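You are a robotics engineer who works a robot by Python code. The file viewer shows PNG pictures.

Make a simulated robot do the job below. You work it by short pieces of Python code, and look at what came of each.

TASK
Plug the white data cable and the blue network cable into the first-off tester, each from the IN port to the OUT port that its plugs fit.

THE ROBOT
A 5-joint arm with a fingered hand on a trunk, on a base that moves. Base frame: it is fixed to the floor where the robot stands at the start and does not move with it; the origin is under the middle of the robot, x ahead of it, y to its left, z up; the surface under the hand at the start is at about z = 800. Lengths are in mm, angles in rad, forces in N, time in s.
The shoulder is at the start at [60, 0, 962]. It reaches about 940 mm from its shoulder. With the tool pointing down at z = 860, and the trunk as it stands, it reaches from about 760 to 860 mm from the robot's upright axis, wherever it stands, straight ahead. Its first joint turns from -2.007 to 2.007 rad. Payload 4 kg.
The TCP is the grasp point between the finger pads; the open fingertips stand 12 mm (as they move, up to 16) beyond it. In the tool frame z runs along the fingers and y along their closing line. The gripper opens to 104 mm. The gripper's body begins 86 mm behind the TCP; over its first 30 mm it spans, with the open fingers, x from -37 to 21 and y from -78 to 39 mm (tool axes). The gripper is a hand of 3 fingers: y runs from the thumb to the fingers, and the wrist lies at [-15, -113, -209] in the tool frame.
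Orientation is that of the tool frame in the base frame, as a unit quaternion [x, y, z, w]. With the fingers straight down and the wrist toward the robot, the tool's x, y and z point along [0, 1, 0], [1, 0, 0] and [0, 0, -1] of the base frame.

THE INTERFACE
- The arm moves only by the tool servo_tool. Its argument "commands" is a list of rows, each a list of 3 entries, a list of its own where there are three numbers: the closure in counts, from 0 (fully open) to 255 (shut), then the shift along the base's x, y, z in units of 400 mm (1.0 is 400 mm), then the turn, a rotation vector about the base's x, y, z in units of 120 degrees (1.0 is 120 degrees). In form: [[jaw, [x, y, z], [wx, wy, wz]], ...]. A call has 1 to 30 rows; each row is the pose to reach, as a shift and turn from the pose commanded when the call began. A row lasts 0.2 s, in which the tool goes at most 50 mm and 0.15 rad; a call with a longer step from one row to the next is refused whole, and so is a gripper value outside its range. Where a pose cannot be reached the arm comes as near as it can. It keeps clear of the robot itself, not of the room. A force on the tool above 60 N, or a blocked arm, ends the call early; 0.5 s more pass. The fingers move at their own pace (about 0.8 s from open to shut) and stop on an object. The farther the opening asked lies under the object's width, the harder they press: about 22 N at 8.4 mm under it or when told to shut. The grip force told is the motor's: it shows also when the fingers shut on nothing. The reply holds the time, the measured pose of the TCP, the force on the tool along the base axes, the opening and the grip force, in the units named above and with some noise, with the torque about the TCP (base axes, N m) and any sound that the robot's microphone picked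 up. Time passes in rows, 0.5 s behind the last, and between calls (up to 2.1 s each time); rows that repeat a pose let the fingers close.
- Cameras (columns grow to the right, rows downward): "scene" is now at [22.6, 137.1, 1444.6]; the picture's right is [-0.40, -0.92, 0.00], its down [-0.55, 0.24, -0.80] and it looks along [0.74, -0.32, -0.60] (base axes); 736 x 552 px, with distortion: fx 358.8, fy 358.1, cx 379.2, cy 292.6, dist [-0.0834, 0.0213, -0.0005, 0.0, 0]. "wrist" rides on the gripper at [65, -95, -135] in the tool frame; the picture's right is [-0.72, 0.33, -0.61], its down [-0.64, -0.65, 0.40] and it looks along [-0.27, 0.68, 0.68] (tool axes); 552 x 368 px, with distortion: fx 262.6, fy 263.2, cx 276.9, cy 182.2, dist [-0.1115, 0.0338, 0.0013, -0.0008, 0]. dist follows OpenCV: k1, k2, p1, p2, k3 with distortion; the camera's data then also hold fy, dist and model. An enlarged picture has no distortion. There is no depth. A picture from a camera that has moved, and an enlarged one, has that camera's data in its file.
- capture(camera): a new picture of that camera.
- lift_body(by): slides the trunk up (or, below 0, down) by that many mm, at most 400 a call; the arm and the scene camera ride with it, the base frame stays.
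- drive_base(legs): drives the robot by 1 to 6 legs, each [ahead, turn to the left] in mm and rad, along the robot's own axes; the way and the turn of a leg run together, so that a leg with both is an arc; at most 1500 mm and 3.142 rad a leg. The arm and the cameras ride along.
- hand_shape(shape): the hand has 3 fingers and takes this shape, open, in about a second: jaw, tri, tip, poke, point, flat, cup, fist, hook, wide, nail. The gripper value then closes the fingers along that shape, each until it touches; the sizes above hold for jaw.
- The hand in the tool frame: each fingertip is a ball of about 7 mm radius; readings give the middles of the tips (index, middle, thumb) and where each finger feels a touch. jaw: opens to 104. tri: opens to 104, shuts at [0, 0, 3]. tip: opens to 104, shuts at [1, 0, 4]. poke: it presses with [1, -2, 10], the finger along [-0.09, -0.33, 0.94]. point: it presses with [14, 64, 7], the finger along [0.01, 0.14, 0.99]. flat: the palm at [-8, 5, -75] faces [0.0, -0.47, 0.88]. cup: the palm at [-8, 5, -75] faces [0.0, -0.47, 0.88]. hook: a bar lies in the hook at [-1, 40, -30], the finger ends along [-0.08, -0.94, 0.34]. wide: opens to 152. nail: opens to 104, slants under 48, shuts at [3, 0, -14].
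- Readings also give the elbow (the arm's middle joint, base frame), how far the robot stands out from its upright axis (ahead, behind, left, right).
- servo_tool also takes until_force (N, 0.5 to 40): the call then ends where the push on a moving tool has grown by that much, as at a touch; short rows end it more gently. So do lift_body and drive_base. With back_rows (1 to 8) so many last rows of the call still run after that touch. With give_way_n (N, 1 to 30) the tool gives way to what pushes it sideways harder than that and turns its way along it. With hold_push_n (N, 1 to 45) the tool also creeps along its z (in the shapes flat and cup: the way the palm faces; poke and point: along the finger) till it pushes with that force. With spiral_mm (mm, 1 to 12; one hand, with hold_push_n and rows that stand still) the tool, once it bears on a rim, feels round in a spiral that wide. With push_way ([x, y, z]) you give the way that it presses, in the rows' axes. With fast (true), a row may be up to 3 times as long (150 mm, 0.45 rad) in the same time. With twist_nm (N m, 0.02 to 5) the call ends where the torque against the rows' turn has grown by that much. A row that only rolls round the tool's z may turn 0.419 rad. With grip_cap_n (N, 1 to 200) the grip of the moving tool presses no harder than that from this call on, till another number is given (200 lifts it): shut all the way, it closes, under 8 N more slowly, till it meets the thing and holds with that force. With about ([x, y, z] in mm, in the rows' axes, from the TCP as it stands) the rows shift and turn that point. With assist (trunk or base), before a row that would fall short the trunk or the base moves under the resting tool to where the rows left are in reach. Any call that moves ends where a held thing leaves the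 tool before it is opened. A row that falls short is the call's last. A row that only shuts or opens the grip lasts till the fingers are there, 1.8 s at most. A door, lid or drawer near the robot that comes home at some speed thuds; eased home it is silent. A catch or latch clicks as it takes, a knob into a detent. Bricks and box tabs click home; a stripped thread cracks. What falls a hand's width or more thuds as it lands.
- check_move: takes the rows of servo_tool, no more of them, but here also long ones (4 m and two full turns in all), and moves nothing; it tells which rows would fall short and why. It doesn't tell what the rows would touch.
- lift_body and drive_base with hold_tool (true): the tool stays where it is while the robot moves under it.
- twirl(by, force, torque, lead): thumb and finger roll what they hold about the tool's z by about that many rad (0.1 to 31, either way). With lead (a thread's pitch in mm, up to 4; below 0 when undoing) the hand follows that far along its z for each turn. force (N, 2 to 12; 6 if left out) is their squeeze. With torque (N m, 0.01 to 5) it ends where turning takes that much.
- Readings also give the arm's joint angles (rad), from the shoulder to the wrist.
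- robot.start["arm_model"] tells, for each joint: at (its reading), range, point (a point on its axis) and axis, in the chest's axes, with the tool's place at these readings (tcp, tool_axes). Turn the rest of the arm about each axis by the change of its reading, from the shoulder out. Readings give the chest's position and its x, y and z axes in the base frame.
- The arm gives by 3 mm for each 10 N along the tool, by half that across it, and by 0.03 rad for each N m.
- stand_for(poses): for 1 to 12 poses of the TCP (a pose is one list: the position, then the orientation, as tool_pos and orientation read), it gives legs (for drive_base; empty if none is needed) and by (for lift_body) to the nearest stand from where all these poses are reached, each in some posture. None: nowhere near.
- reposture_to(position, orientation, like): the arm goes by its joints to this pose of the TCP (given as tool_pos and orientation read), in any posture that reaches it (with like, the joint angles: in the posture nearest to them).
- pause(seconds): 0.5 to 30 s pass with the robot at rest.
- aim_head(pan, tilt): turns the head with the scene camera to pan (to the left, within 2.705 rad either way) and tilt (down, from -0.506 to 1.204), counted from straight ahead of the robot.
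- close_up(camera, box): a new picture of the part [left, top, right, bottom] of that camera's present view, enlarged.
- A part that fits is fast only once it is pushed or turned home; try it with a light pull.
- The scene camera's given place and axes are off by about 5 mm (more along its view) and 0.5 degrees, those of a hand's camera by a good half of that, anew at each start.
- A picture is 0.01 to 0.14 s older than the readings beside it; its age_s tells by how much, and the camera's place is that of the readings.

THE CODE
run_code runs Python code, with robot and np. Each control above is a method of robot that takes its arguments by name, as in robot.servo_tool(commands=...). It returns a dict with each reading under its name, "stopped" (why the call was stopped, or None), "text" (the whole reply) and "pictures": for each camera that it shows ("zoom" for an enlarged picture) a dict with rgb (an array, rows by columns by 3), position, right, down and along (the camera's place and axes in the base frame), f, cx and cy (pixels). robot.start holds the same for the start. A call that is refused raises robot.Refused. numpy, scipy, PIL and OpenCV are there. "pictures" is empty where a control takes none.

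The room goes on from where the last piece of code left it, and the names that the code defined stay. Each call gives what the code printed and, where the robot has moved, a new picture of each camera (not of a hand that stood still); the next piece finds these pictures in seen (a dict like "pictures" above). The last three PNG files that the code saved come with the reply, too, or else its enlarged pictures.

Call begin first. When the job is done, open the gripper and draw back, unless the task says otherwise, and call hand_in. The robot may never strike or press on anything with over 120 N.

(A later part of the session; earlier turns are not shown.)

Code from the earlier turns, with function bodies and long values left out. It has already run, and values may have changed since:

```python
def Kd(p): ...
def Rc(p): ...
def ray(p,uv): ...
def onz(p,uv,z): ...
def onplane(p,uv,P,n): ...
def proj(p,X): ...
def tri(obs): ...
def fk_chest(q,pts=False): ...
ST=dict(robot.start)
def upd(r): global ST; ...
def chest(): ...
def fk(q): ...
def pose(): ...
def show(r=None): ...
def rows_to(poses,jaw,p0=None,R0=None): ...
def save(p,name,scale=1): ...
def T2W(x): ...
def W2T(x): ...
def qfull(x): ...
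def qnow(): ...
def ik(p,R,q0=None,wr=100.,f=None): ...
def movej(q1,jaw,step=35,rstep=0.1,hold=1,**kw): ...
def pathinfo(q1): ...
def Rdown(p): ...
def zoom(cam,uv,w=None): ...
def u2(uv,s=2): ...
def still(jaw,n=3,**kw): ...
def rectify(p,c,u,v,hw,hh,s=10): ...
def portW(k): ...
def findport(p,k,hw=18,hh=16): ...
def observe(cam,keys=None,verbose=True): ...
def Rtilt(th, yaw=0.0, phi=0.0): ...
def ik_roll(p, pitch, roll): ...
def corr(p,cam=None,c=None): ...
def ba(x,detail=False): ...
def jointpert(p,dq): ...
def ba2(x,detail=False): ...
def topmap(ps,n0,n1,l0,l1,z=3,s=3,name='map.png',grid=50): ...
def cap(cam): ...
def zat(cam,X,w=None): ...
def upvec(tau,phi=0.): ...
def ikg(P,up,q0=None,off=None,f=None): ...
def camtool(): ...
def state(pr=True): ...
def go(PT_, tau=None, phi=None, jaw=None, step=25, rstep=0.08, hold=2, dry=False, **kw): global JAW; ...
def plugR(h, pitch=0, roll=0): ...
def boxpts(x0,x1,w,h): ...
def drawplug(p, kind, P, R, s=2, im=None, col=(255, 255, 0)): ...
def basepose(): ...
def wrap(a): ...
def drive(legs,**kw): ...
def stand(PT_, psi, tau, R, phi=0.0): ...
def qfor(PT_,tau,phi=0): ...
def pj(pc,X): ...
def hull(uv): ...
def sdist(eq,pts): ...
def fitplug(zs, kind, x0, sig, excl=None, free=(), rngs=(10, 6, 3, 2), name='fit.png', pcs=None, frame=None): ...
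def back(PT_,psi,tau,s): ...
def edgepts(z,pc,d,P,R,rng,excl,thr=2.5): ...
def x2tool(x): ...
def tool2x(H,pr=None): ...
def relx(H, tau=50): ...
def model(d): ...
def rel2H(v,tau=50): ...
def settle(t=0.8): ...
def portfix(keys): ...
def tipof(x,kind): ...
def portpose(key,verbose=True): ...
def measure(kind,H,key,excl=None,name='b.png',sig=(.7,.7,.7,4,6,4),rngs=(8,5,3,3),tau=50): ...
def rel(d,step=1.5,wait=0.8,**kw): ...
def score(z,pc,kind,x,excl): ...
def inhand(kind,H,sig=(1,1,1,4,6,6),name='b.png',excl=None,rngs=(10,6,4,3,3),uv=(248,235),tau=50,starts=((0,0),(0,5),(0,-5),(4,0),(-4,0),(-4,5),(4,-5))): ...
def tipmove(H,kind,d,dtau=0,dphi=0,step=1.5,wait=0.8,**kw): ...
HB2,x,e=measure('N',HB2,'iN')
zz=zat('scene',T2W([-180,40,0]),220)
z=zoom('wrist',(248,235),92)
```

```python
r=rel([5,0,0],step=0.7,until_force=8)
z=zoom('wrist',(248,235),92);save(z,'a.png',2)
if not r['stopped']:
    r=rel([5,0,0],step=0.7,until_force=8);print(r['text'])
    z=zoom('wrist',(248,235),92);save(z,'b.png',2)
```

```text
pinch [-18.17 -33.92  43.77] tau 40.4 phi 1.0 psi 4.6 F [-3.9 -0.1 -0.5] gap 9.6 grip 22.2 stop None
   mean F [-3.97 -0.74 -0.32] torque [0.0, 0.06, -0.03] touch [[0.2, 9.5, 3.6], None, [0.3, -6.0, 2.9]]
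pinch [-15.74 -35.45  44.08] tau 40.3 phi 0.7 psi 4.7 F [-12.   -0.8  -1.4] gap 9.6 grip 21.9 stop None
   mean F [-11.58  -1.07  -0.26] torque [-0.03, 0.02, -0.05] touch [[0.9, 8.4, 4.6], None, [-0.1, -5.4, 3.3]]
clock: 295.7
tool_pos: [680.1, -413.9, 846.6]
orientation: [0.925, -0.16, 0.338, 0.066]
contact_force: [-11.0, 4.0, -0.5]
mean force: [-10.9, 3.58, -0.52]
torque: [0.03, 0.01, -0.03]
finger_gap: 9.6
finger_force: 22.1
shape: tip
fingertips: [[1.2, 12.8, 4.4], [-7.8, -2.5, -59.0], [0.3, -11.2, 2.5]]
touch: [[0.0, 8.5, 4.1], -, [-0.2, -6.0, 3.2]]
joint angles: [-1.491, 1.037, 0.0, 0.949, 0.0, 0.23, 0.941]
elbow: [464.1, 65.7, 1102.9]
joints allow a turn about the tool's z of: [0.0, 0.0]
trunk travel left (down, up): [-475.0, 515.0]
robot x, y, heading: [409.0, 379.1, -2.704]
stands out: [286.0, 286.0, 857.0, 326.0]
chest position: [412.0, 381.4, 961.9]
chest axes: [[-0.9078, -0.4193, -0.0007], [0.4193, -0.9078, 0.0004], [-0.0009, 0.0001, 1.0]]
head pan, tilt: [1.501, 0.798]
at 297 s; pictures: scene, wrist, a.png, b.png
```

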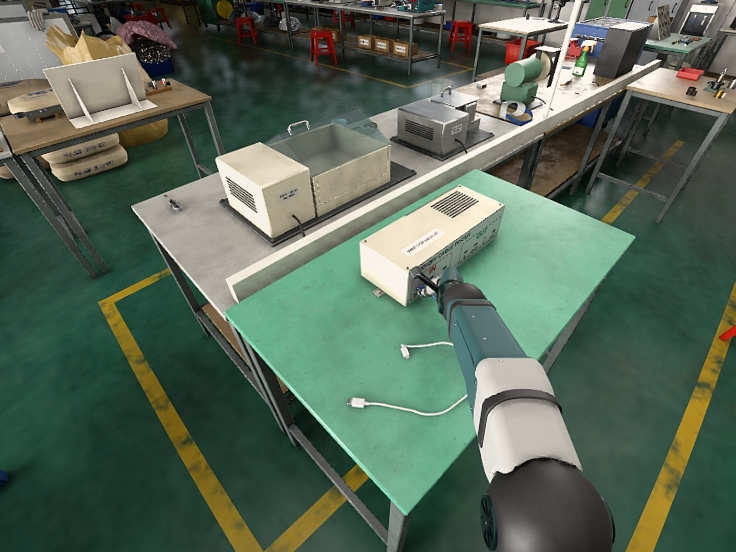

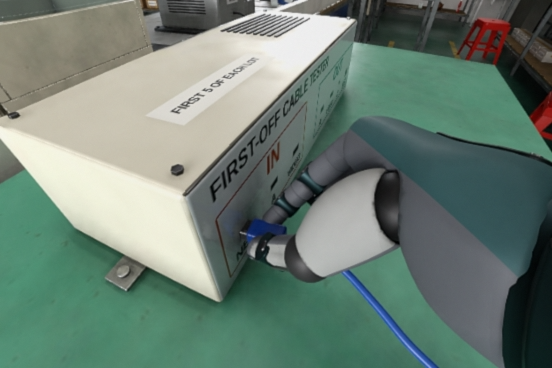

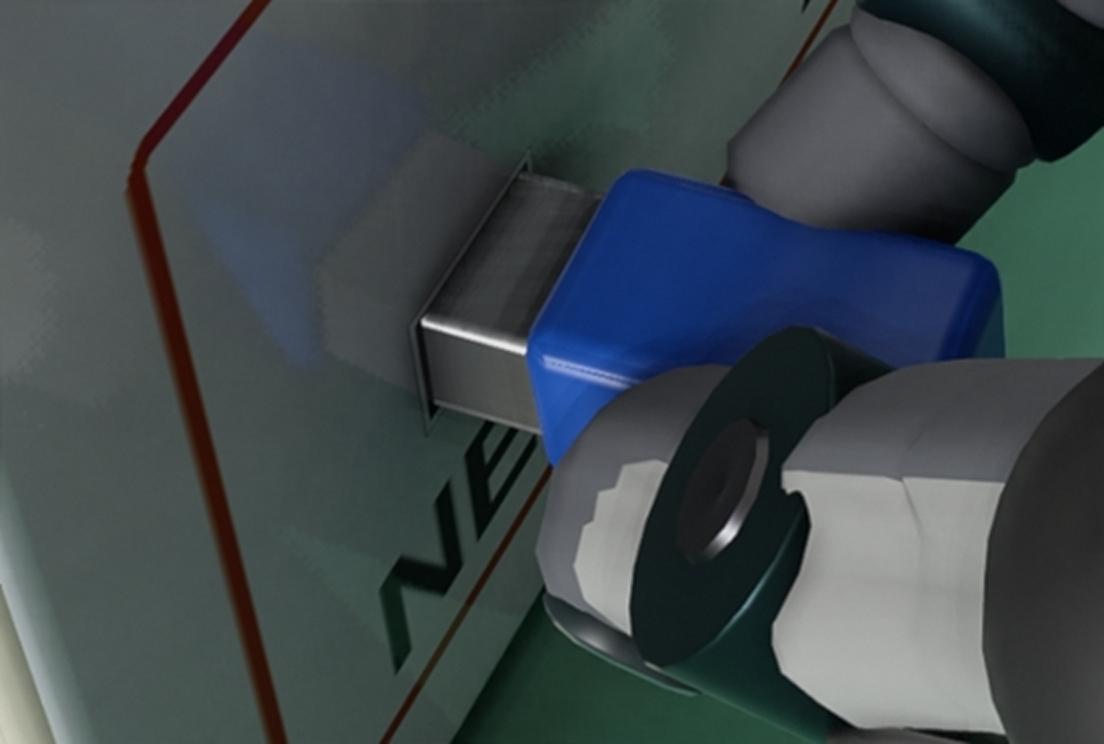

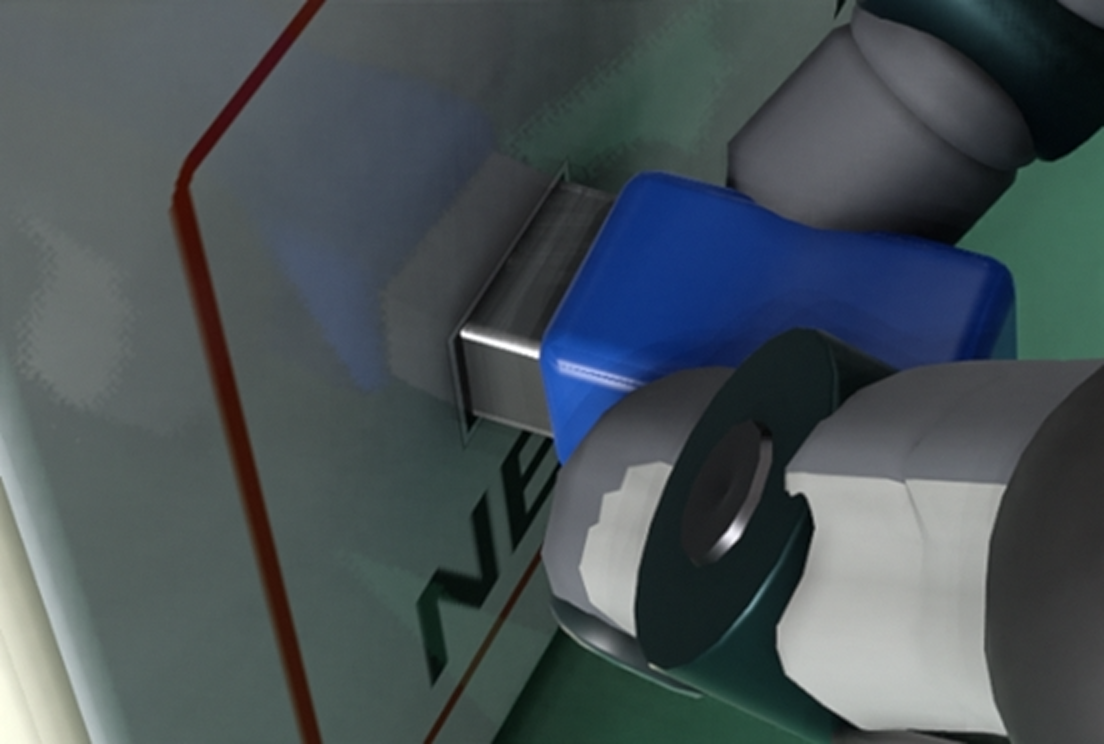

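```python
def gapfit(kind,H,key,name='b.png'):
    z=zoom('wrist',(248,235),92);save(z,name,2)
r=rel([4,0.3,0],step=0.5,until_force=8);print([l for l in r['text'].split('\n')][-3:],[k for k in r if k not in ST or k in('sound','sounds')])
gapfit('N',HB2,'iN')
```

```text
pinch [-13.36 -35.01  44.78] tau 40.2 phi 0.6 psi 4.9 F [-15.4  -0.5   0. ] gap 9.6 grip 22.2 stop None
   mean F [-14.3    0.    -0.29] torque [0.09, 0.05, -0.09] touch [[1.3, 9.0, 4.1], None, [-0.9, -6.3, 2.4]]
['chest position: [411.8, 381.6, 961.9]', 'chest axes: [[-0.9077, -0.4196, -0.0009], [0.4196, -0.9077, 0.0007], [-0.0011, 0.0003, 1.0]]', 'head pan, tilt: [1.501, 0.798]'] []
at 300 s; pictures: scene, wrist, b.png
```

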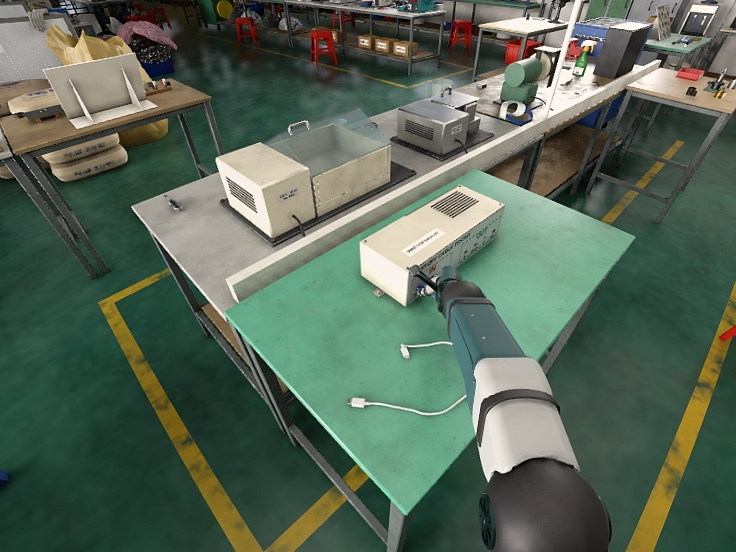

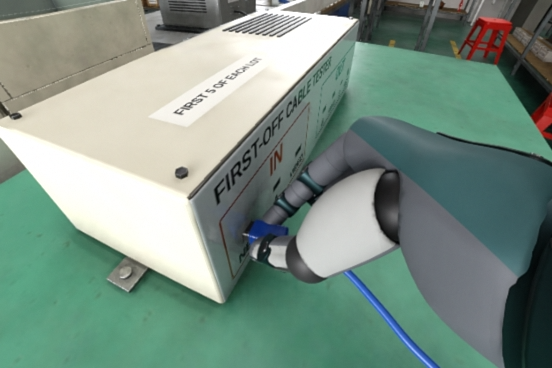

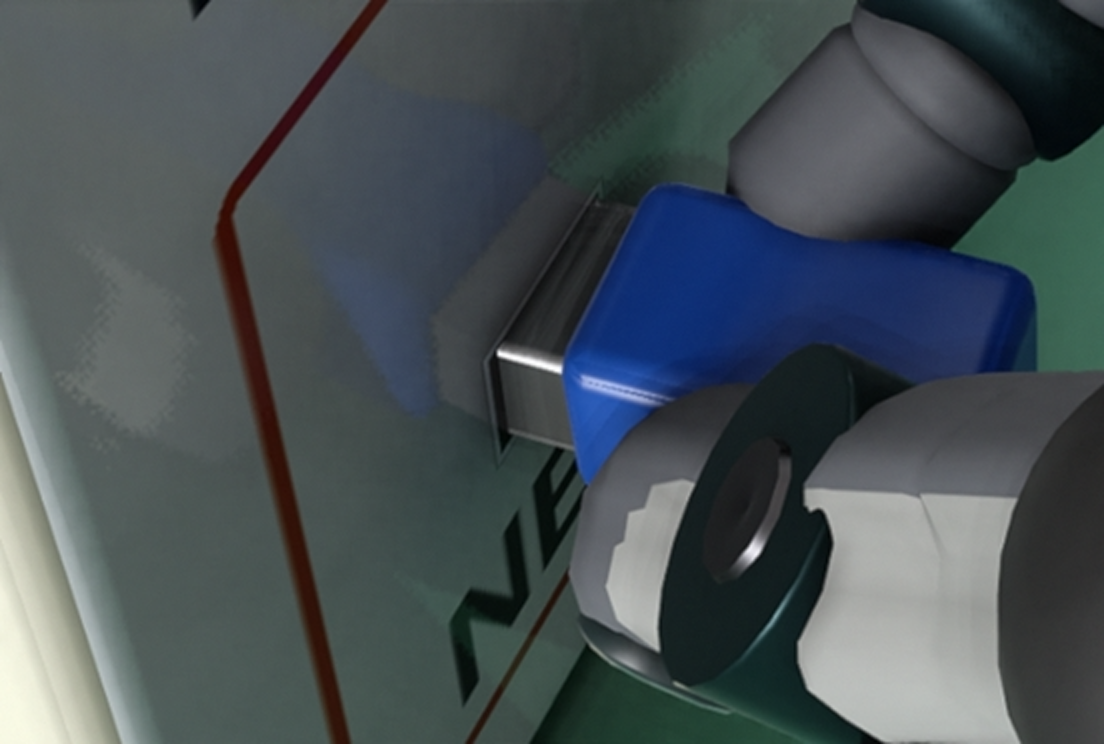

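```python
r=rel([3.5,0.3,-0.3],step=0.5,until_force=8);print(r['text'])
gapfit('N',HB2,'iN')
```

```text
pinch [-10.9  -35.08  44.28] tau 40.1 phi 0.5 psi 4.9 F [-19.6  -0.1   0. ] gap 9.7 grip 22.4 stop None
   mean F [-18.47   0.42   0.15] torque [0.12, 0.0, -0.09] touch [[0.6, 8.9, 3.8], None, [-3.2, -5.4, 2.4]]
clock: 302.1
tool_pos: [683.5, -414.8, 847.0]
orientation: [0.926, -0.16, 0.337, 0.063]
contact_force: [-16.6, 8.5, 0.9]
mean force: [-16.61, 8.49, 0.75]
torque: [0.11, 0.03, -0.09]
finger_gap: 9.7
finger_force: 22.5
shape: tip
fingertips: [[1.2, 12.8, 4.4], [-7.8, -2.5, -59.0], [-3.0, -11.0, 3.1]]
touch: [[1.0, 9.2, 4.6], -, [-3.5, -5.9, 2.9]]
joint angles: [-1.494, 1.054, 0.0, 0.909, 0.0, 0.26, 0.942]
elbow: [468.5, 62.8, 1094.7]
joints allow a turn about the tool's z of: [0.0, 0.0]
trunk travel left (down, up): [-475.0, 515.0]
robot x, y, heading: [409.0, 379.1, -2.704]
stands out: [286.0, 286.0, 861.0, 326.0]
chest position: [411.5, 381.9, 961.9]
chest axes: [[-0.9078, -0.4195, -0.0011], [0.4195, -0.9078, 0.0012], [-0.0015, 0.0006, 1.0]]
head pan, tilt: [1.501, 0.798]
at 303 s; pictures: scene, wrist, b.png
```

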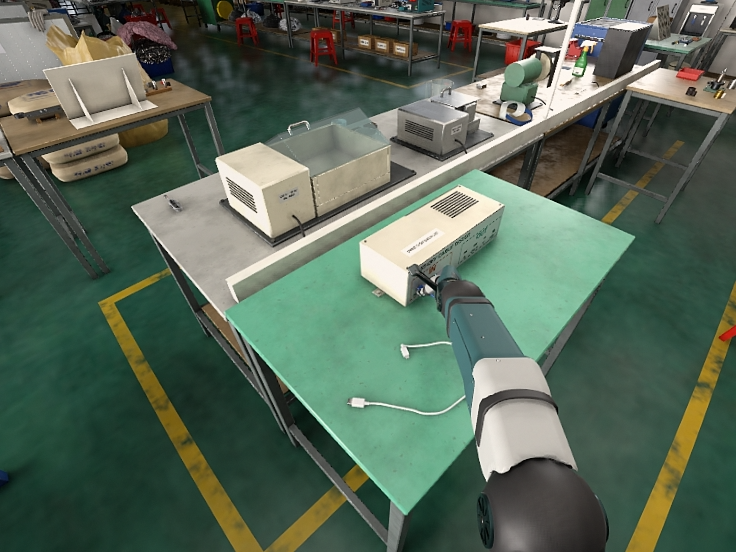

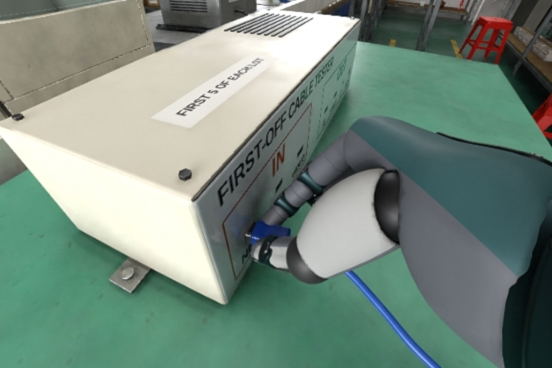

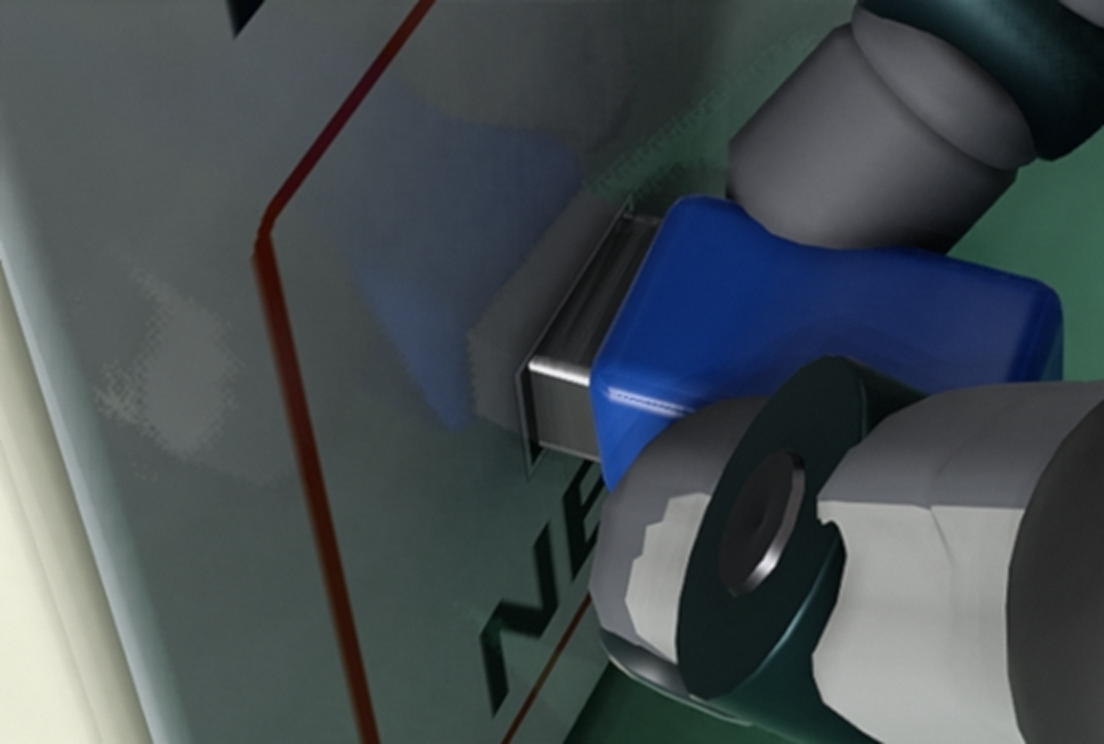

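```python
r=rel([-5,0,0],step=1)
JAW=195;r=still(JAW,5);state()
r=rel([-22,0,14],step=4)
v=portpose('iN')
z=zat('wrist',T2W([-12,-35,42]));save(z,'a.png',2)
x=fitplug([z],'N',np.r_[np.array([-4,-35,40.3])+v[:3],0,0,0],[2,.3,.3,4,4,3],rngs=(12,8,5,3,3),name='b.png');print(x[:3]-v[:3])
```

```text
pinch [-12.43 -34.23  44.54] tau 40.3 phi 0.7 psi 4.9 F [-8.3 -0.1  0.7] gap 9.6 grip 22.3 stop None
   mean F [-8.69 -0.49  0.65] torque [0.03, 0.02, -0.1] touch [[1.4, 9.0, 4.5], None, [-1.9, -5.8, 3.4]]
pinch [-13.56 -36.5   45.31] tau 40.1 phi 0.7 psi 4.8 F [ 0.3 -0.7 -1. ] gap 26.2 grip 0.0 stop None
pinch [-31.16 -34.85  56.62] tau 40.1 phi 0.9 psi 4.2 F [-0.7 -1.   0.3] gap 26.2 grip 0.1 stop None
   mean F [ 0.31 -0.07 -0.34] torque [-0.01, -0.01, -0.02] touch [[1.4, 9.0, 4.5], None, [-1.9, -5.8, 3.4]]
tester offset [ 1.28 -0.06  0.79] mrad [-1.  -0.   2.5] sd [0.28 0.47 0.57] ['iA', 'iV', 'oA', 'oV', 'oC'] res px [-0.1 -0.   0.1 -0.  -0.1  0.2  0.1 -0.1 -0.  -0. ]
fit [ -1.71 -35.73  40.71   4.16  -1.18  -3.06] sd [0.11 0.13 0.22 0.37 0.55 0.67] med res 0.51 179
[ -2.992 -35.671  39.918]
at 311 s; pictures: scene, wrist, a.png, b0.png
```

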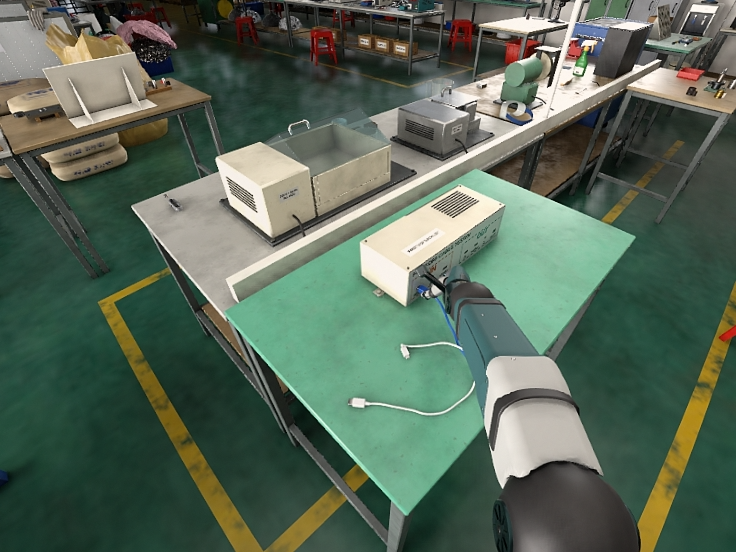

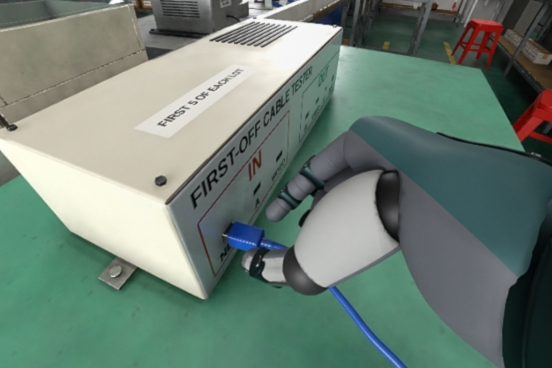

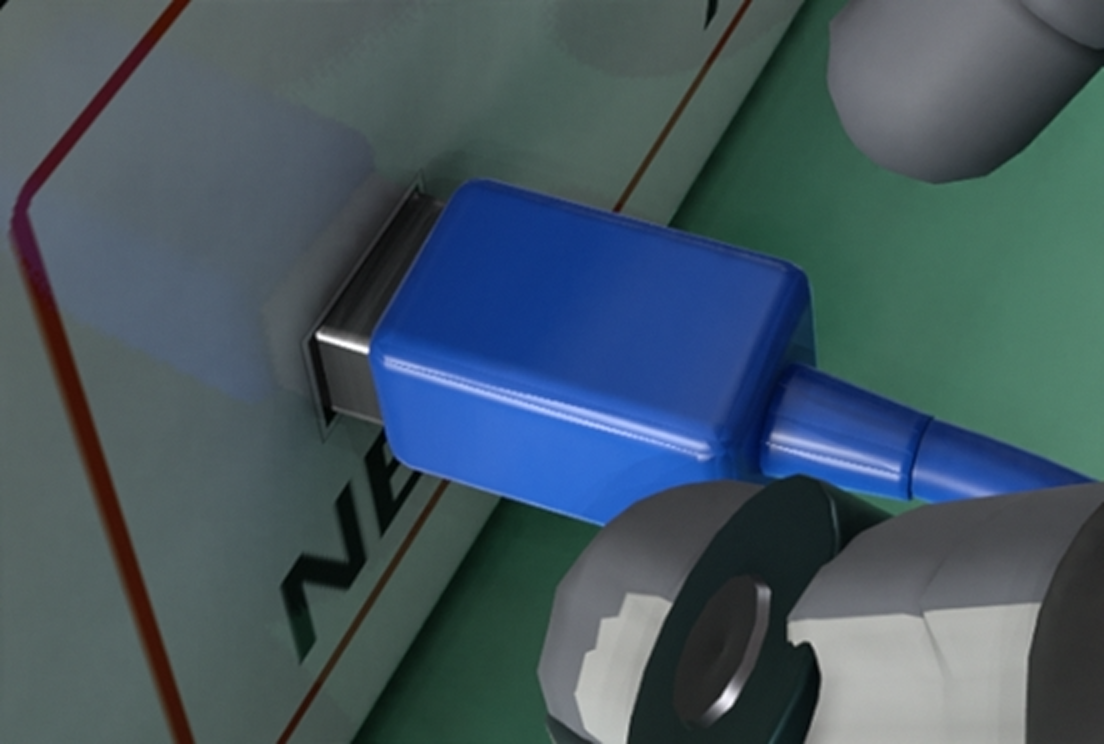

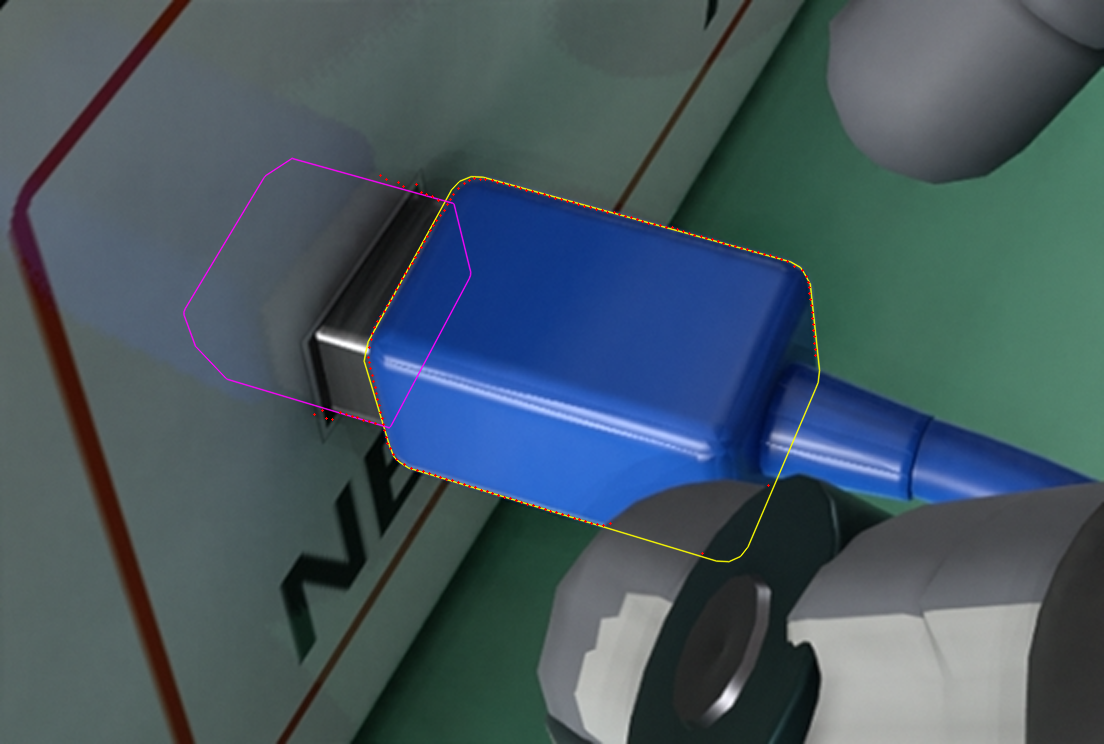

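```python
r=go([-60,-35,130],45,0,step=15)
r=go([60,130,220],45,0,step=25);settle();state()
zz=zat('scene',T2W([-180,40,0]),260);save(zz,'a.png');im=topmap([zz],-360,20,-150,300,s=2.4)
```

```text
pinch [ 61.57 130.6  218.13] tau 45.0 phi 0.2 psi 14.1 F [ 0.7 -0.3  0. ] gap 26.2 grip 0.0 stop None
at 316 s; pictures: scene, wrist, a.png, map.png
```

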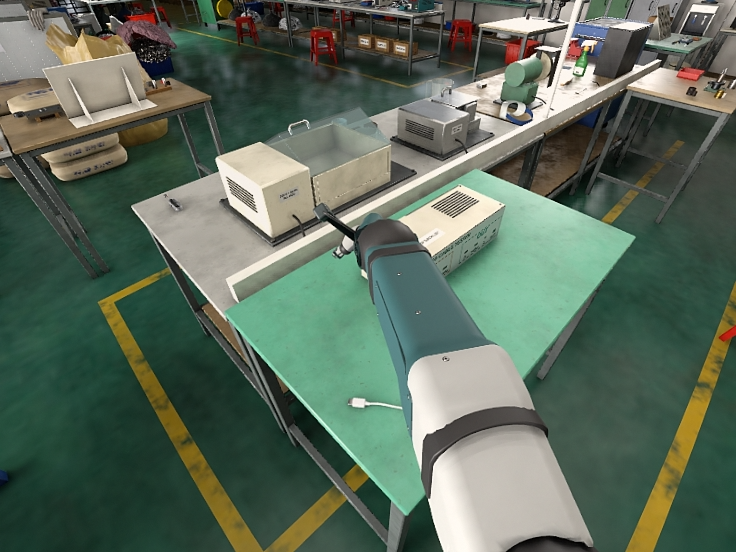

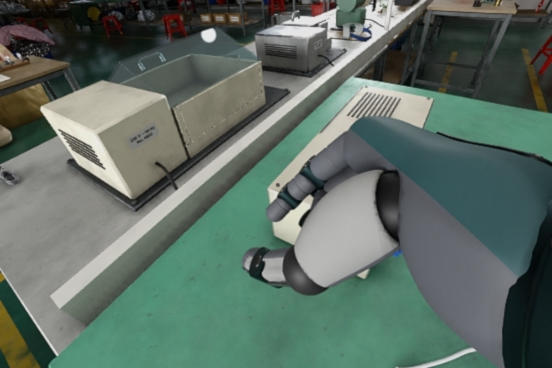

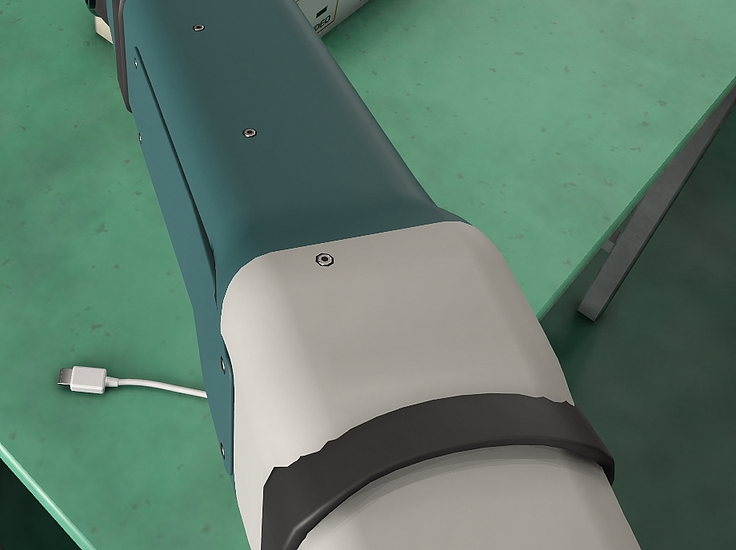

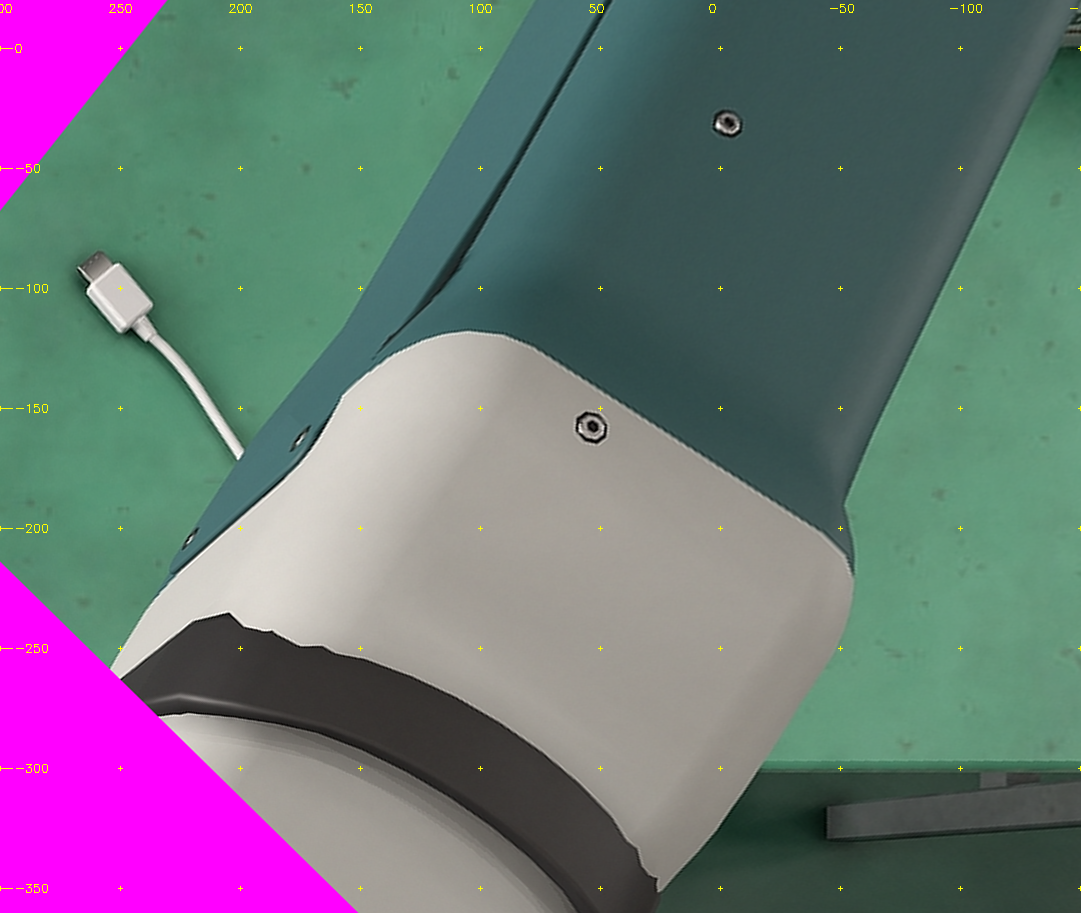

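```python
def park(q0=-0.9):
    q1=qnow();q1[0]=q0;r=movej(q1,JAW);settle(0.5)
print(qnow());park(-0.85)
zz=zat('scene',T2W([-180,40,0]),260);save(zz,'a.png');im=topmap([zz],-360,20,-150,300,s=2.4)
```

```text
[-1.705  0.716  0.     1.059  0.     0.393  1.026]
at 322 s; pictures: scene, wrist, a.png, map.png
```

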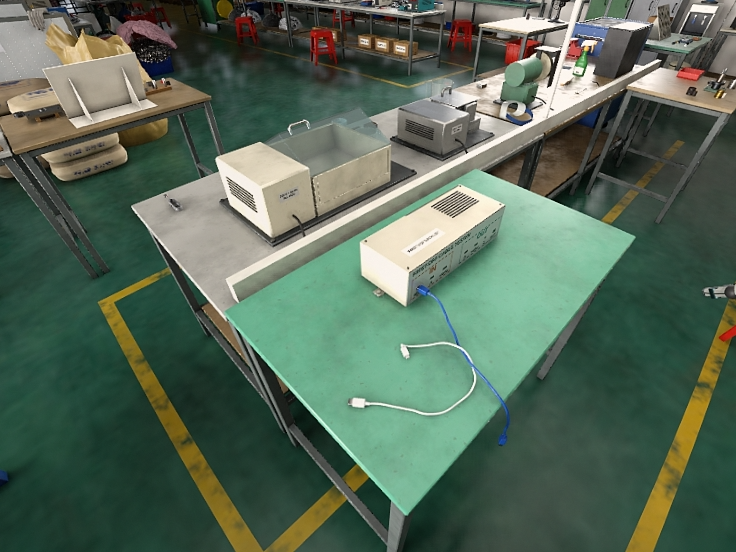

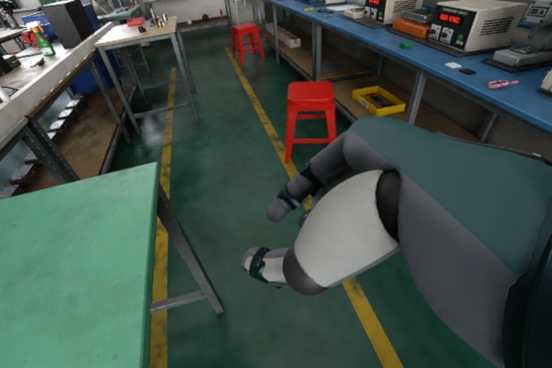

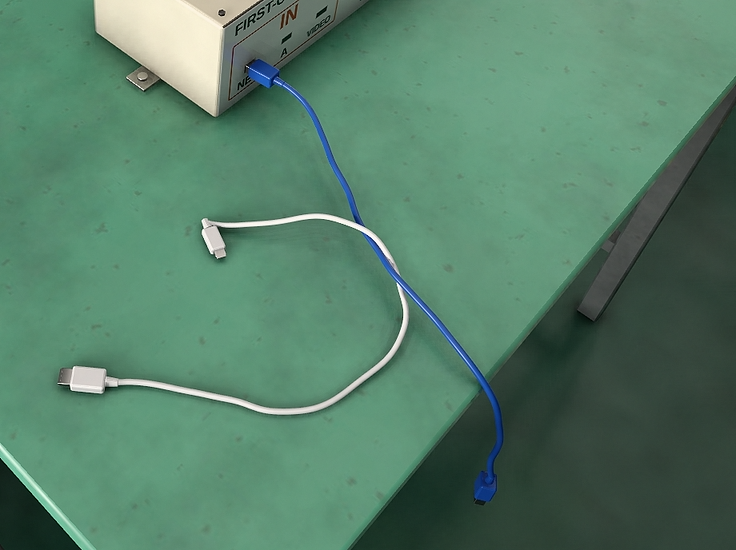

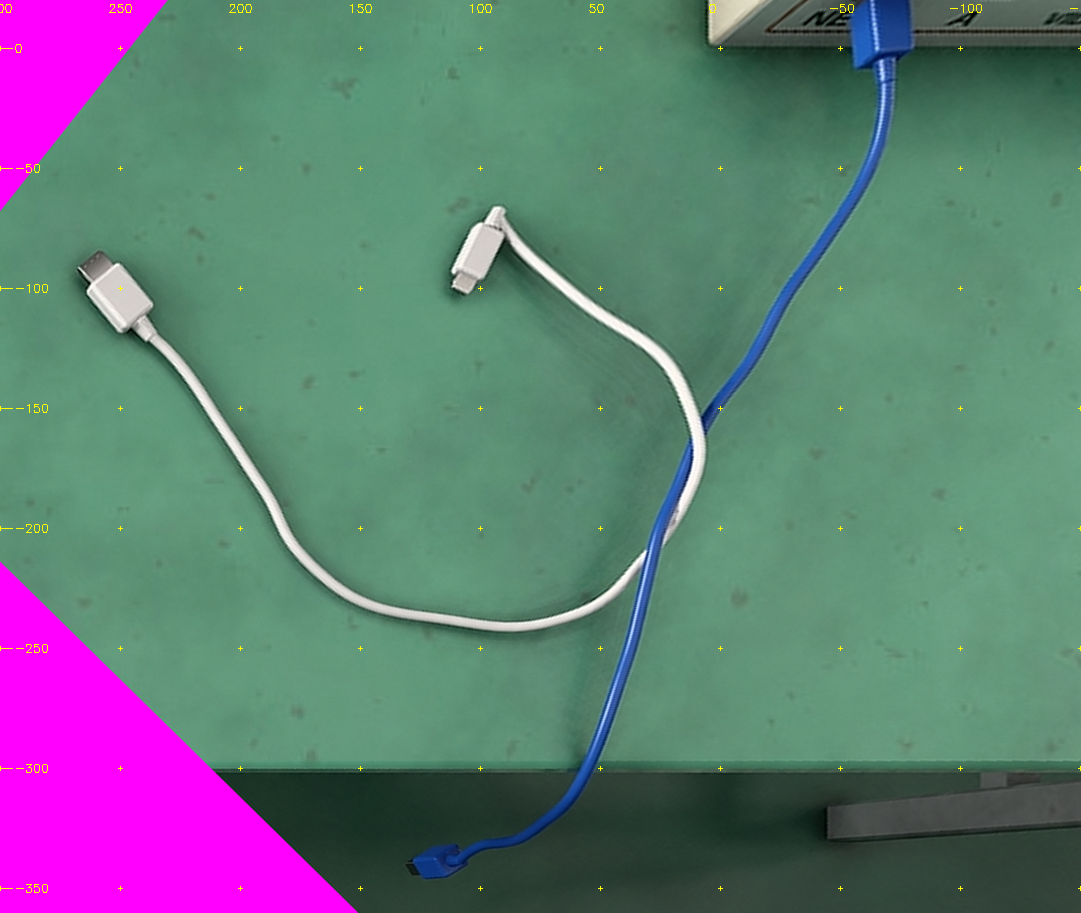

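```python
q1=qfor([-90,-20,170],45);r=movej(q1,195)
r=go([-58,-48,66],45,0,jaw=195,step=15);settle();state()
v=portpose('iN')
z=zat('wrist',T2W([-15,-35,42]))
x=fitplug([z],'N',np.r_[np.array([-3.3,-35.3,40.2])+v[:3],3,0,0],[1,.3,.3,4,4,3],rngs=(8,5,3,3),name='b.png');print(x[:3]-v[:3])
rear=x[:3]-24*plugR(*x[3:6])[:,0];print(rear,ST['fingertips'])
def fingerT(i=0):
    p,R=camtool();return W2T(p+R@np.array(ST['fingertips'][i]))
print(fingerT())
```

```text
pinch [-57.13 -47.15  64.71] tau 45.2 phi -0.1 psi -1.2 F [ 0.3 -0.2  0.4] gap 26.2 grip 0.1 stop None
tester offset [2.33 1.13 1.51] mrad [-1.4 -0.   1. ] sd [0.29 0.34 0.44] ['iA', 'iV', 'oA', 'oV', 'oC', 'oN'] res px [ 0.1  0.1 -0.1 -0.2 -0.1  0.1  0.2 -0.1 -0.1  0.2  0.  -0.1]
fit [ -0.35 -34.81  40.92   3.5   -2.36  -1.91] sd [0.16 0.11 0.21 0.32 0.62 0.51] med res 0.51 198
[ -2.675 -35.933  39.406]
[-24.284 -36.269  41.908] [[0.0, 20.0, 4.1], [-9.1, -5.0, -48.4], [0.4, -20.4, 2.6]]
[-57.206 -67.856  64.04 ]
at 328 s; pictures: scene, wrist, b0.png
```

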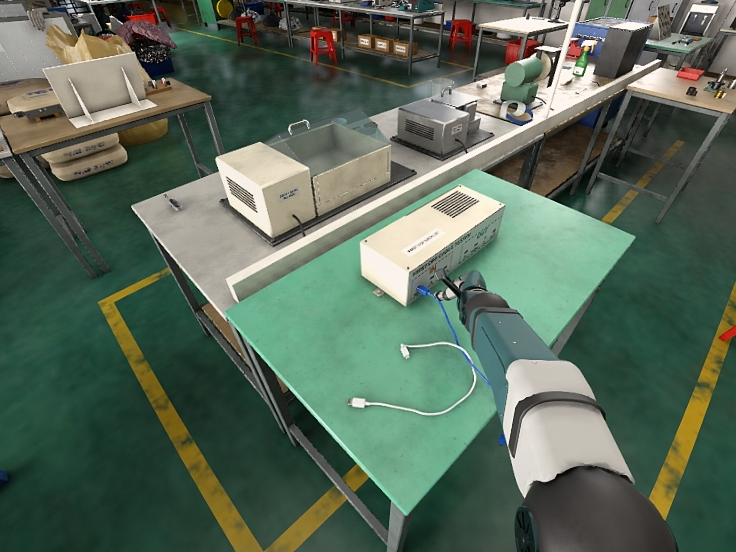

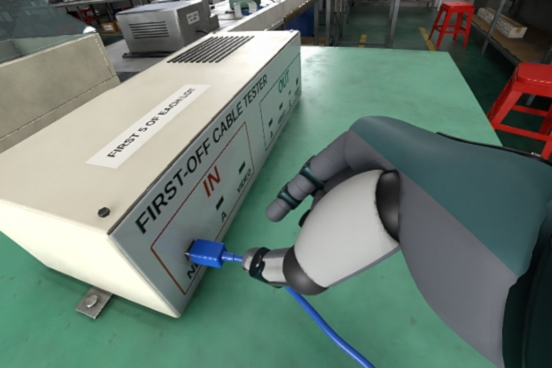

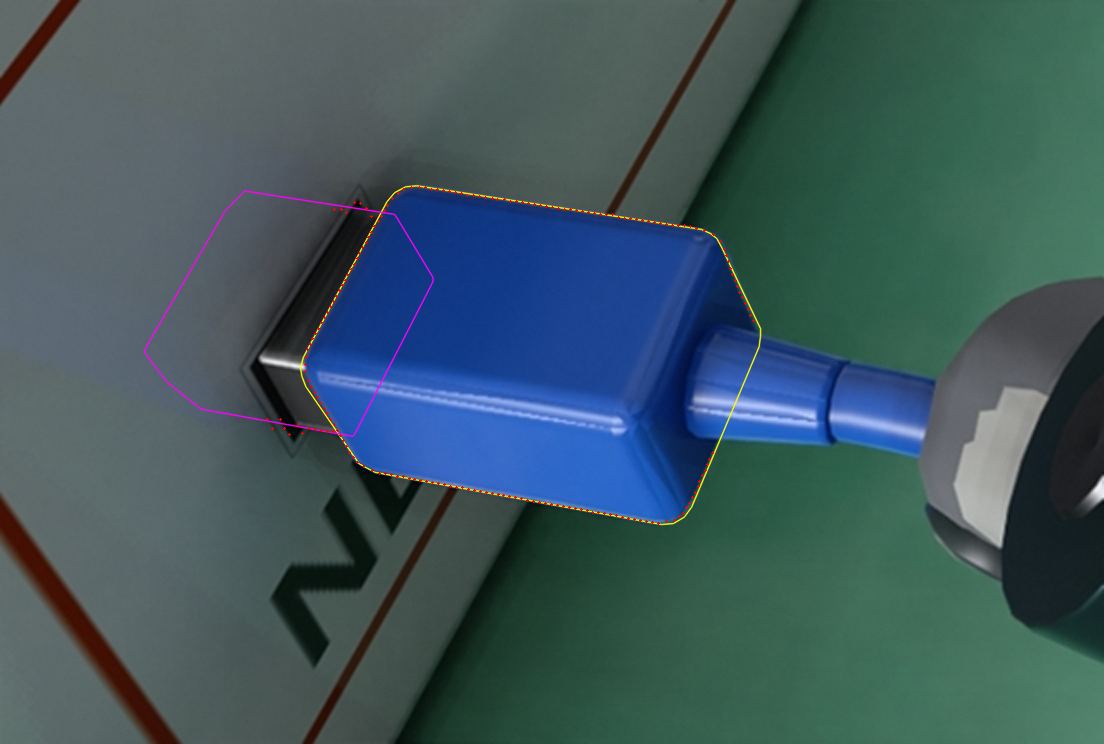

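```python
P,_,_,_=state(False);tgt=rear+[-15,7.5,7.3];d=tgt-fingerT()
r=go(P+[d[0]-4,d[1],0],step=8);r=go(P+d,step=4);settle();print(fingerT(),tgt)
r=rel(tgt-fingerT());print(fingerT())
r=rel([12,0,0],step=0.7,until_force=6);print(fingerT())
z=zoom('wrist',(255,215),110);save(z,'a.png',2)
```

```text
[-37.678 -29.749  49.841] [-39.284 -28.769  49.208]
pinch [-38.68  -8.24  49.69] tau 45.0 phi -0.1 psi 1.8 F [ 0.7 -0.5 -0.2] gap 26.2 grip 0.0 stop None
   mean F [ 0.1  -0.14 -0.18] torque [0.0, -0.02, 0.01] touch [[1.4, 9.0, 4.5], None, [-1.9, -5.8, 3.4]]
[-37.676 -28.92   49.008]
STOP stopped in row 18: the force on the tool changed by as much as was asked; the commanded pose now lies on the row's line, as far along as the tool got
pinch [-33.73  -7.73  49.13] tau 44.9 phi -0.1 psi 2.2 F [-2.2  3.2  0.3] gap 26.4 grip 0.1 stop None
   mean F [-3.16  2.87 -0.15] torque [0.03, -0.01, 0.0] touch [[2.8, 23.6, 9.5], None, None]
[-32.347 -27.294  48.899]
at 339 s; pictures: scene, wrist, a.png
```

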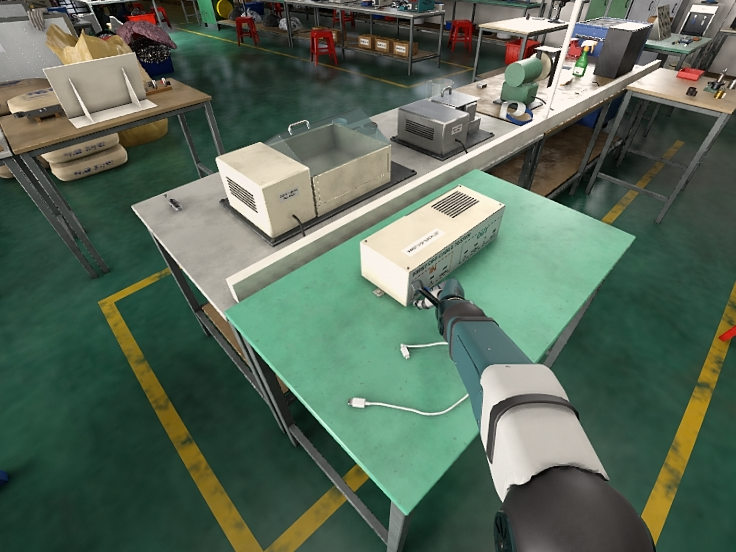

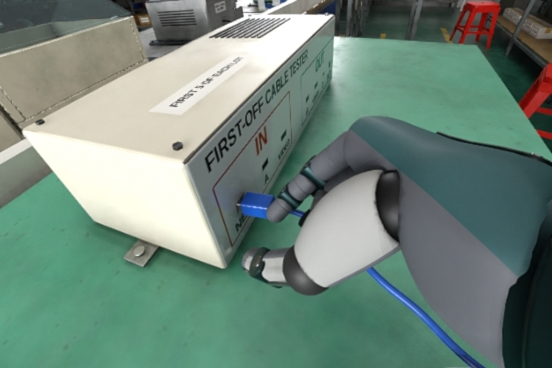

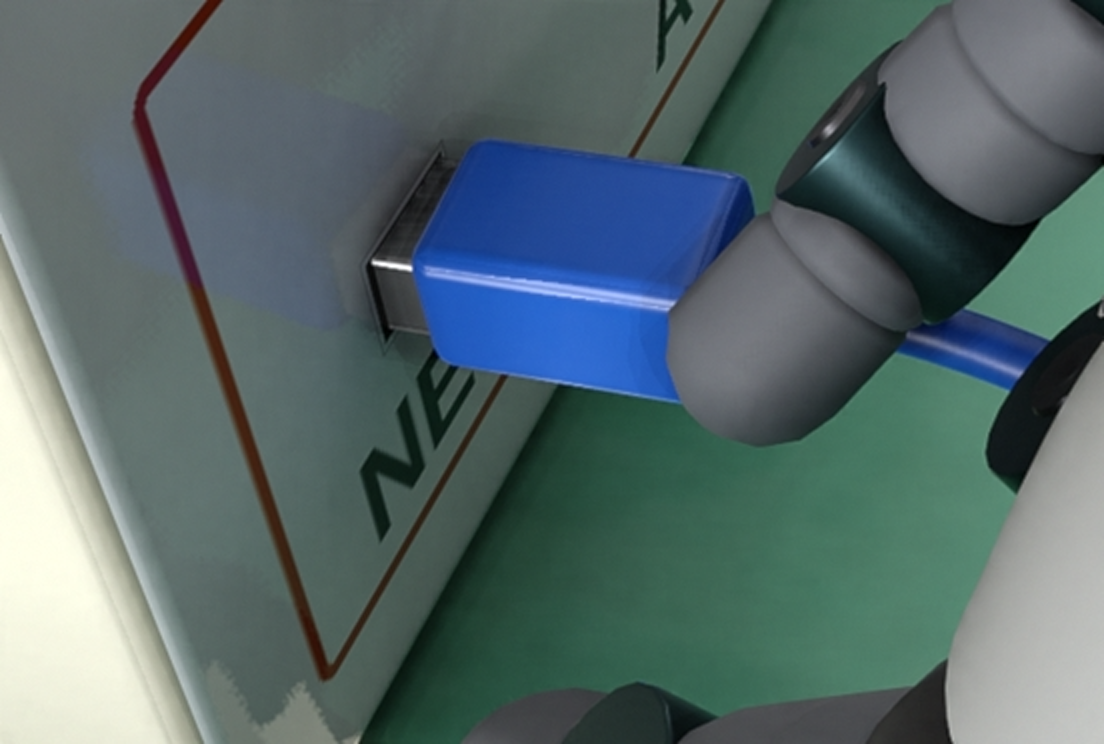

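```python
r=rel([-6,0,0],step=2);print(fingerT())
r=rel(np.array([-39,-34.5,50])-fingerT(),step=1,until_force=3);print(fingerT())
r=rel([10,0,0],step=0.7,until_force=6);print(fingerT())
z=zoom('wrist',(255,215),110);save(z,'a.png',2)
```

```text
pinch [-38.18  -8.79  50.13] tau 44.8 phi 0.0 psi 2.0 F [ 0.5  0.1 -0.6] gap 25.8 grip 0.1 stop None
   mean F [-0.04  0.21 -0.01] torque [0.0, 0.03, -0.01] touch [[2.8, 23.6, 9.5], None, None]
[-36.849 -28.353  49.932]
pinch [-40.63 -13.85  50.1 ] tau 44.6 phi 0.1 psi 1.7 F [-0.5 -0.6  0.2] gap 25.8 grip 0.1 stop None
   mean F [0.11 0.06 0.17] torque [0.01, 0.01, -0.01] touch [[2.8, 23.6, 9.5], None, None]
[-39.402 -33.425  49.934]
pinch [-34.23 -15.13  50.41] tau 44.6 phi 0.1 psi 2.0 F [-6.2  3.   0.1] gap 24.7 grip 0.1 stop None
   mean F [-5.37  2.69  0.08] torque [0.02, 0.03, -0.12] touch [[0.8, 21.4, 11.8], None, None]
[-32.8   -34.292  49.38 ]
at 349 s; pictures: scene, wrist, a.png
```

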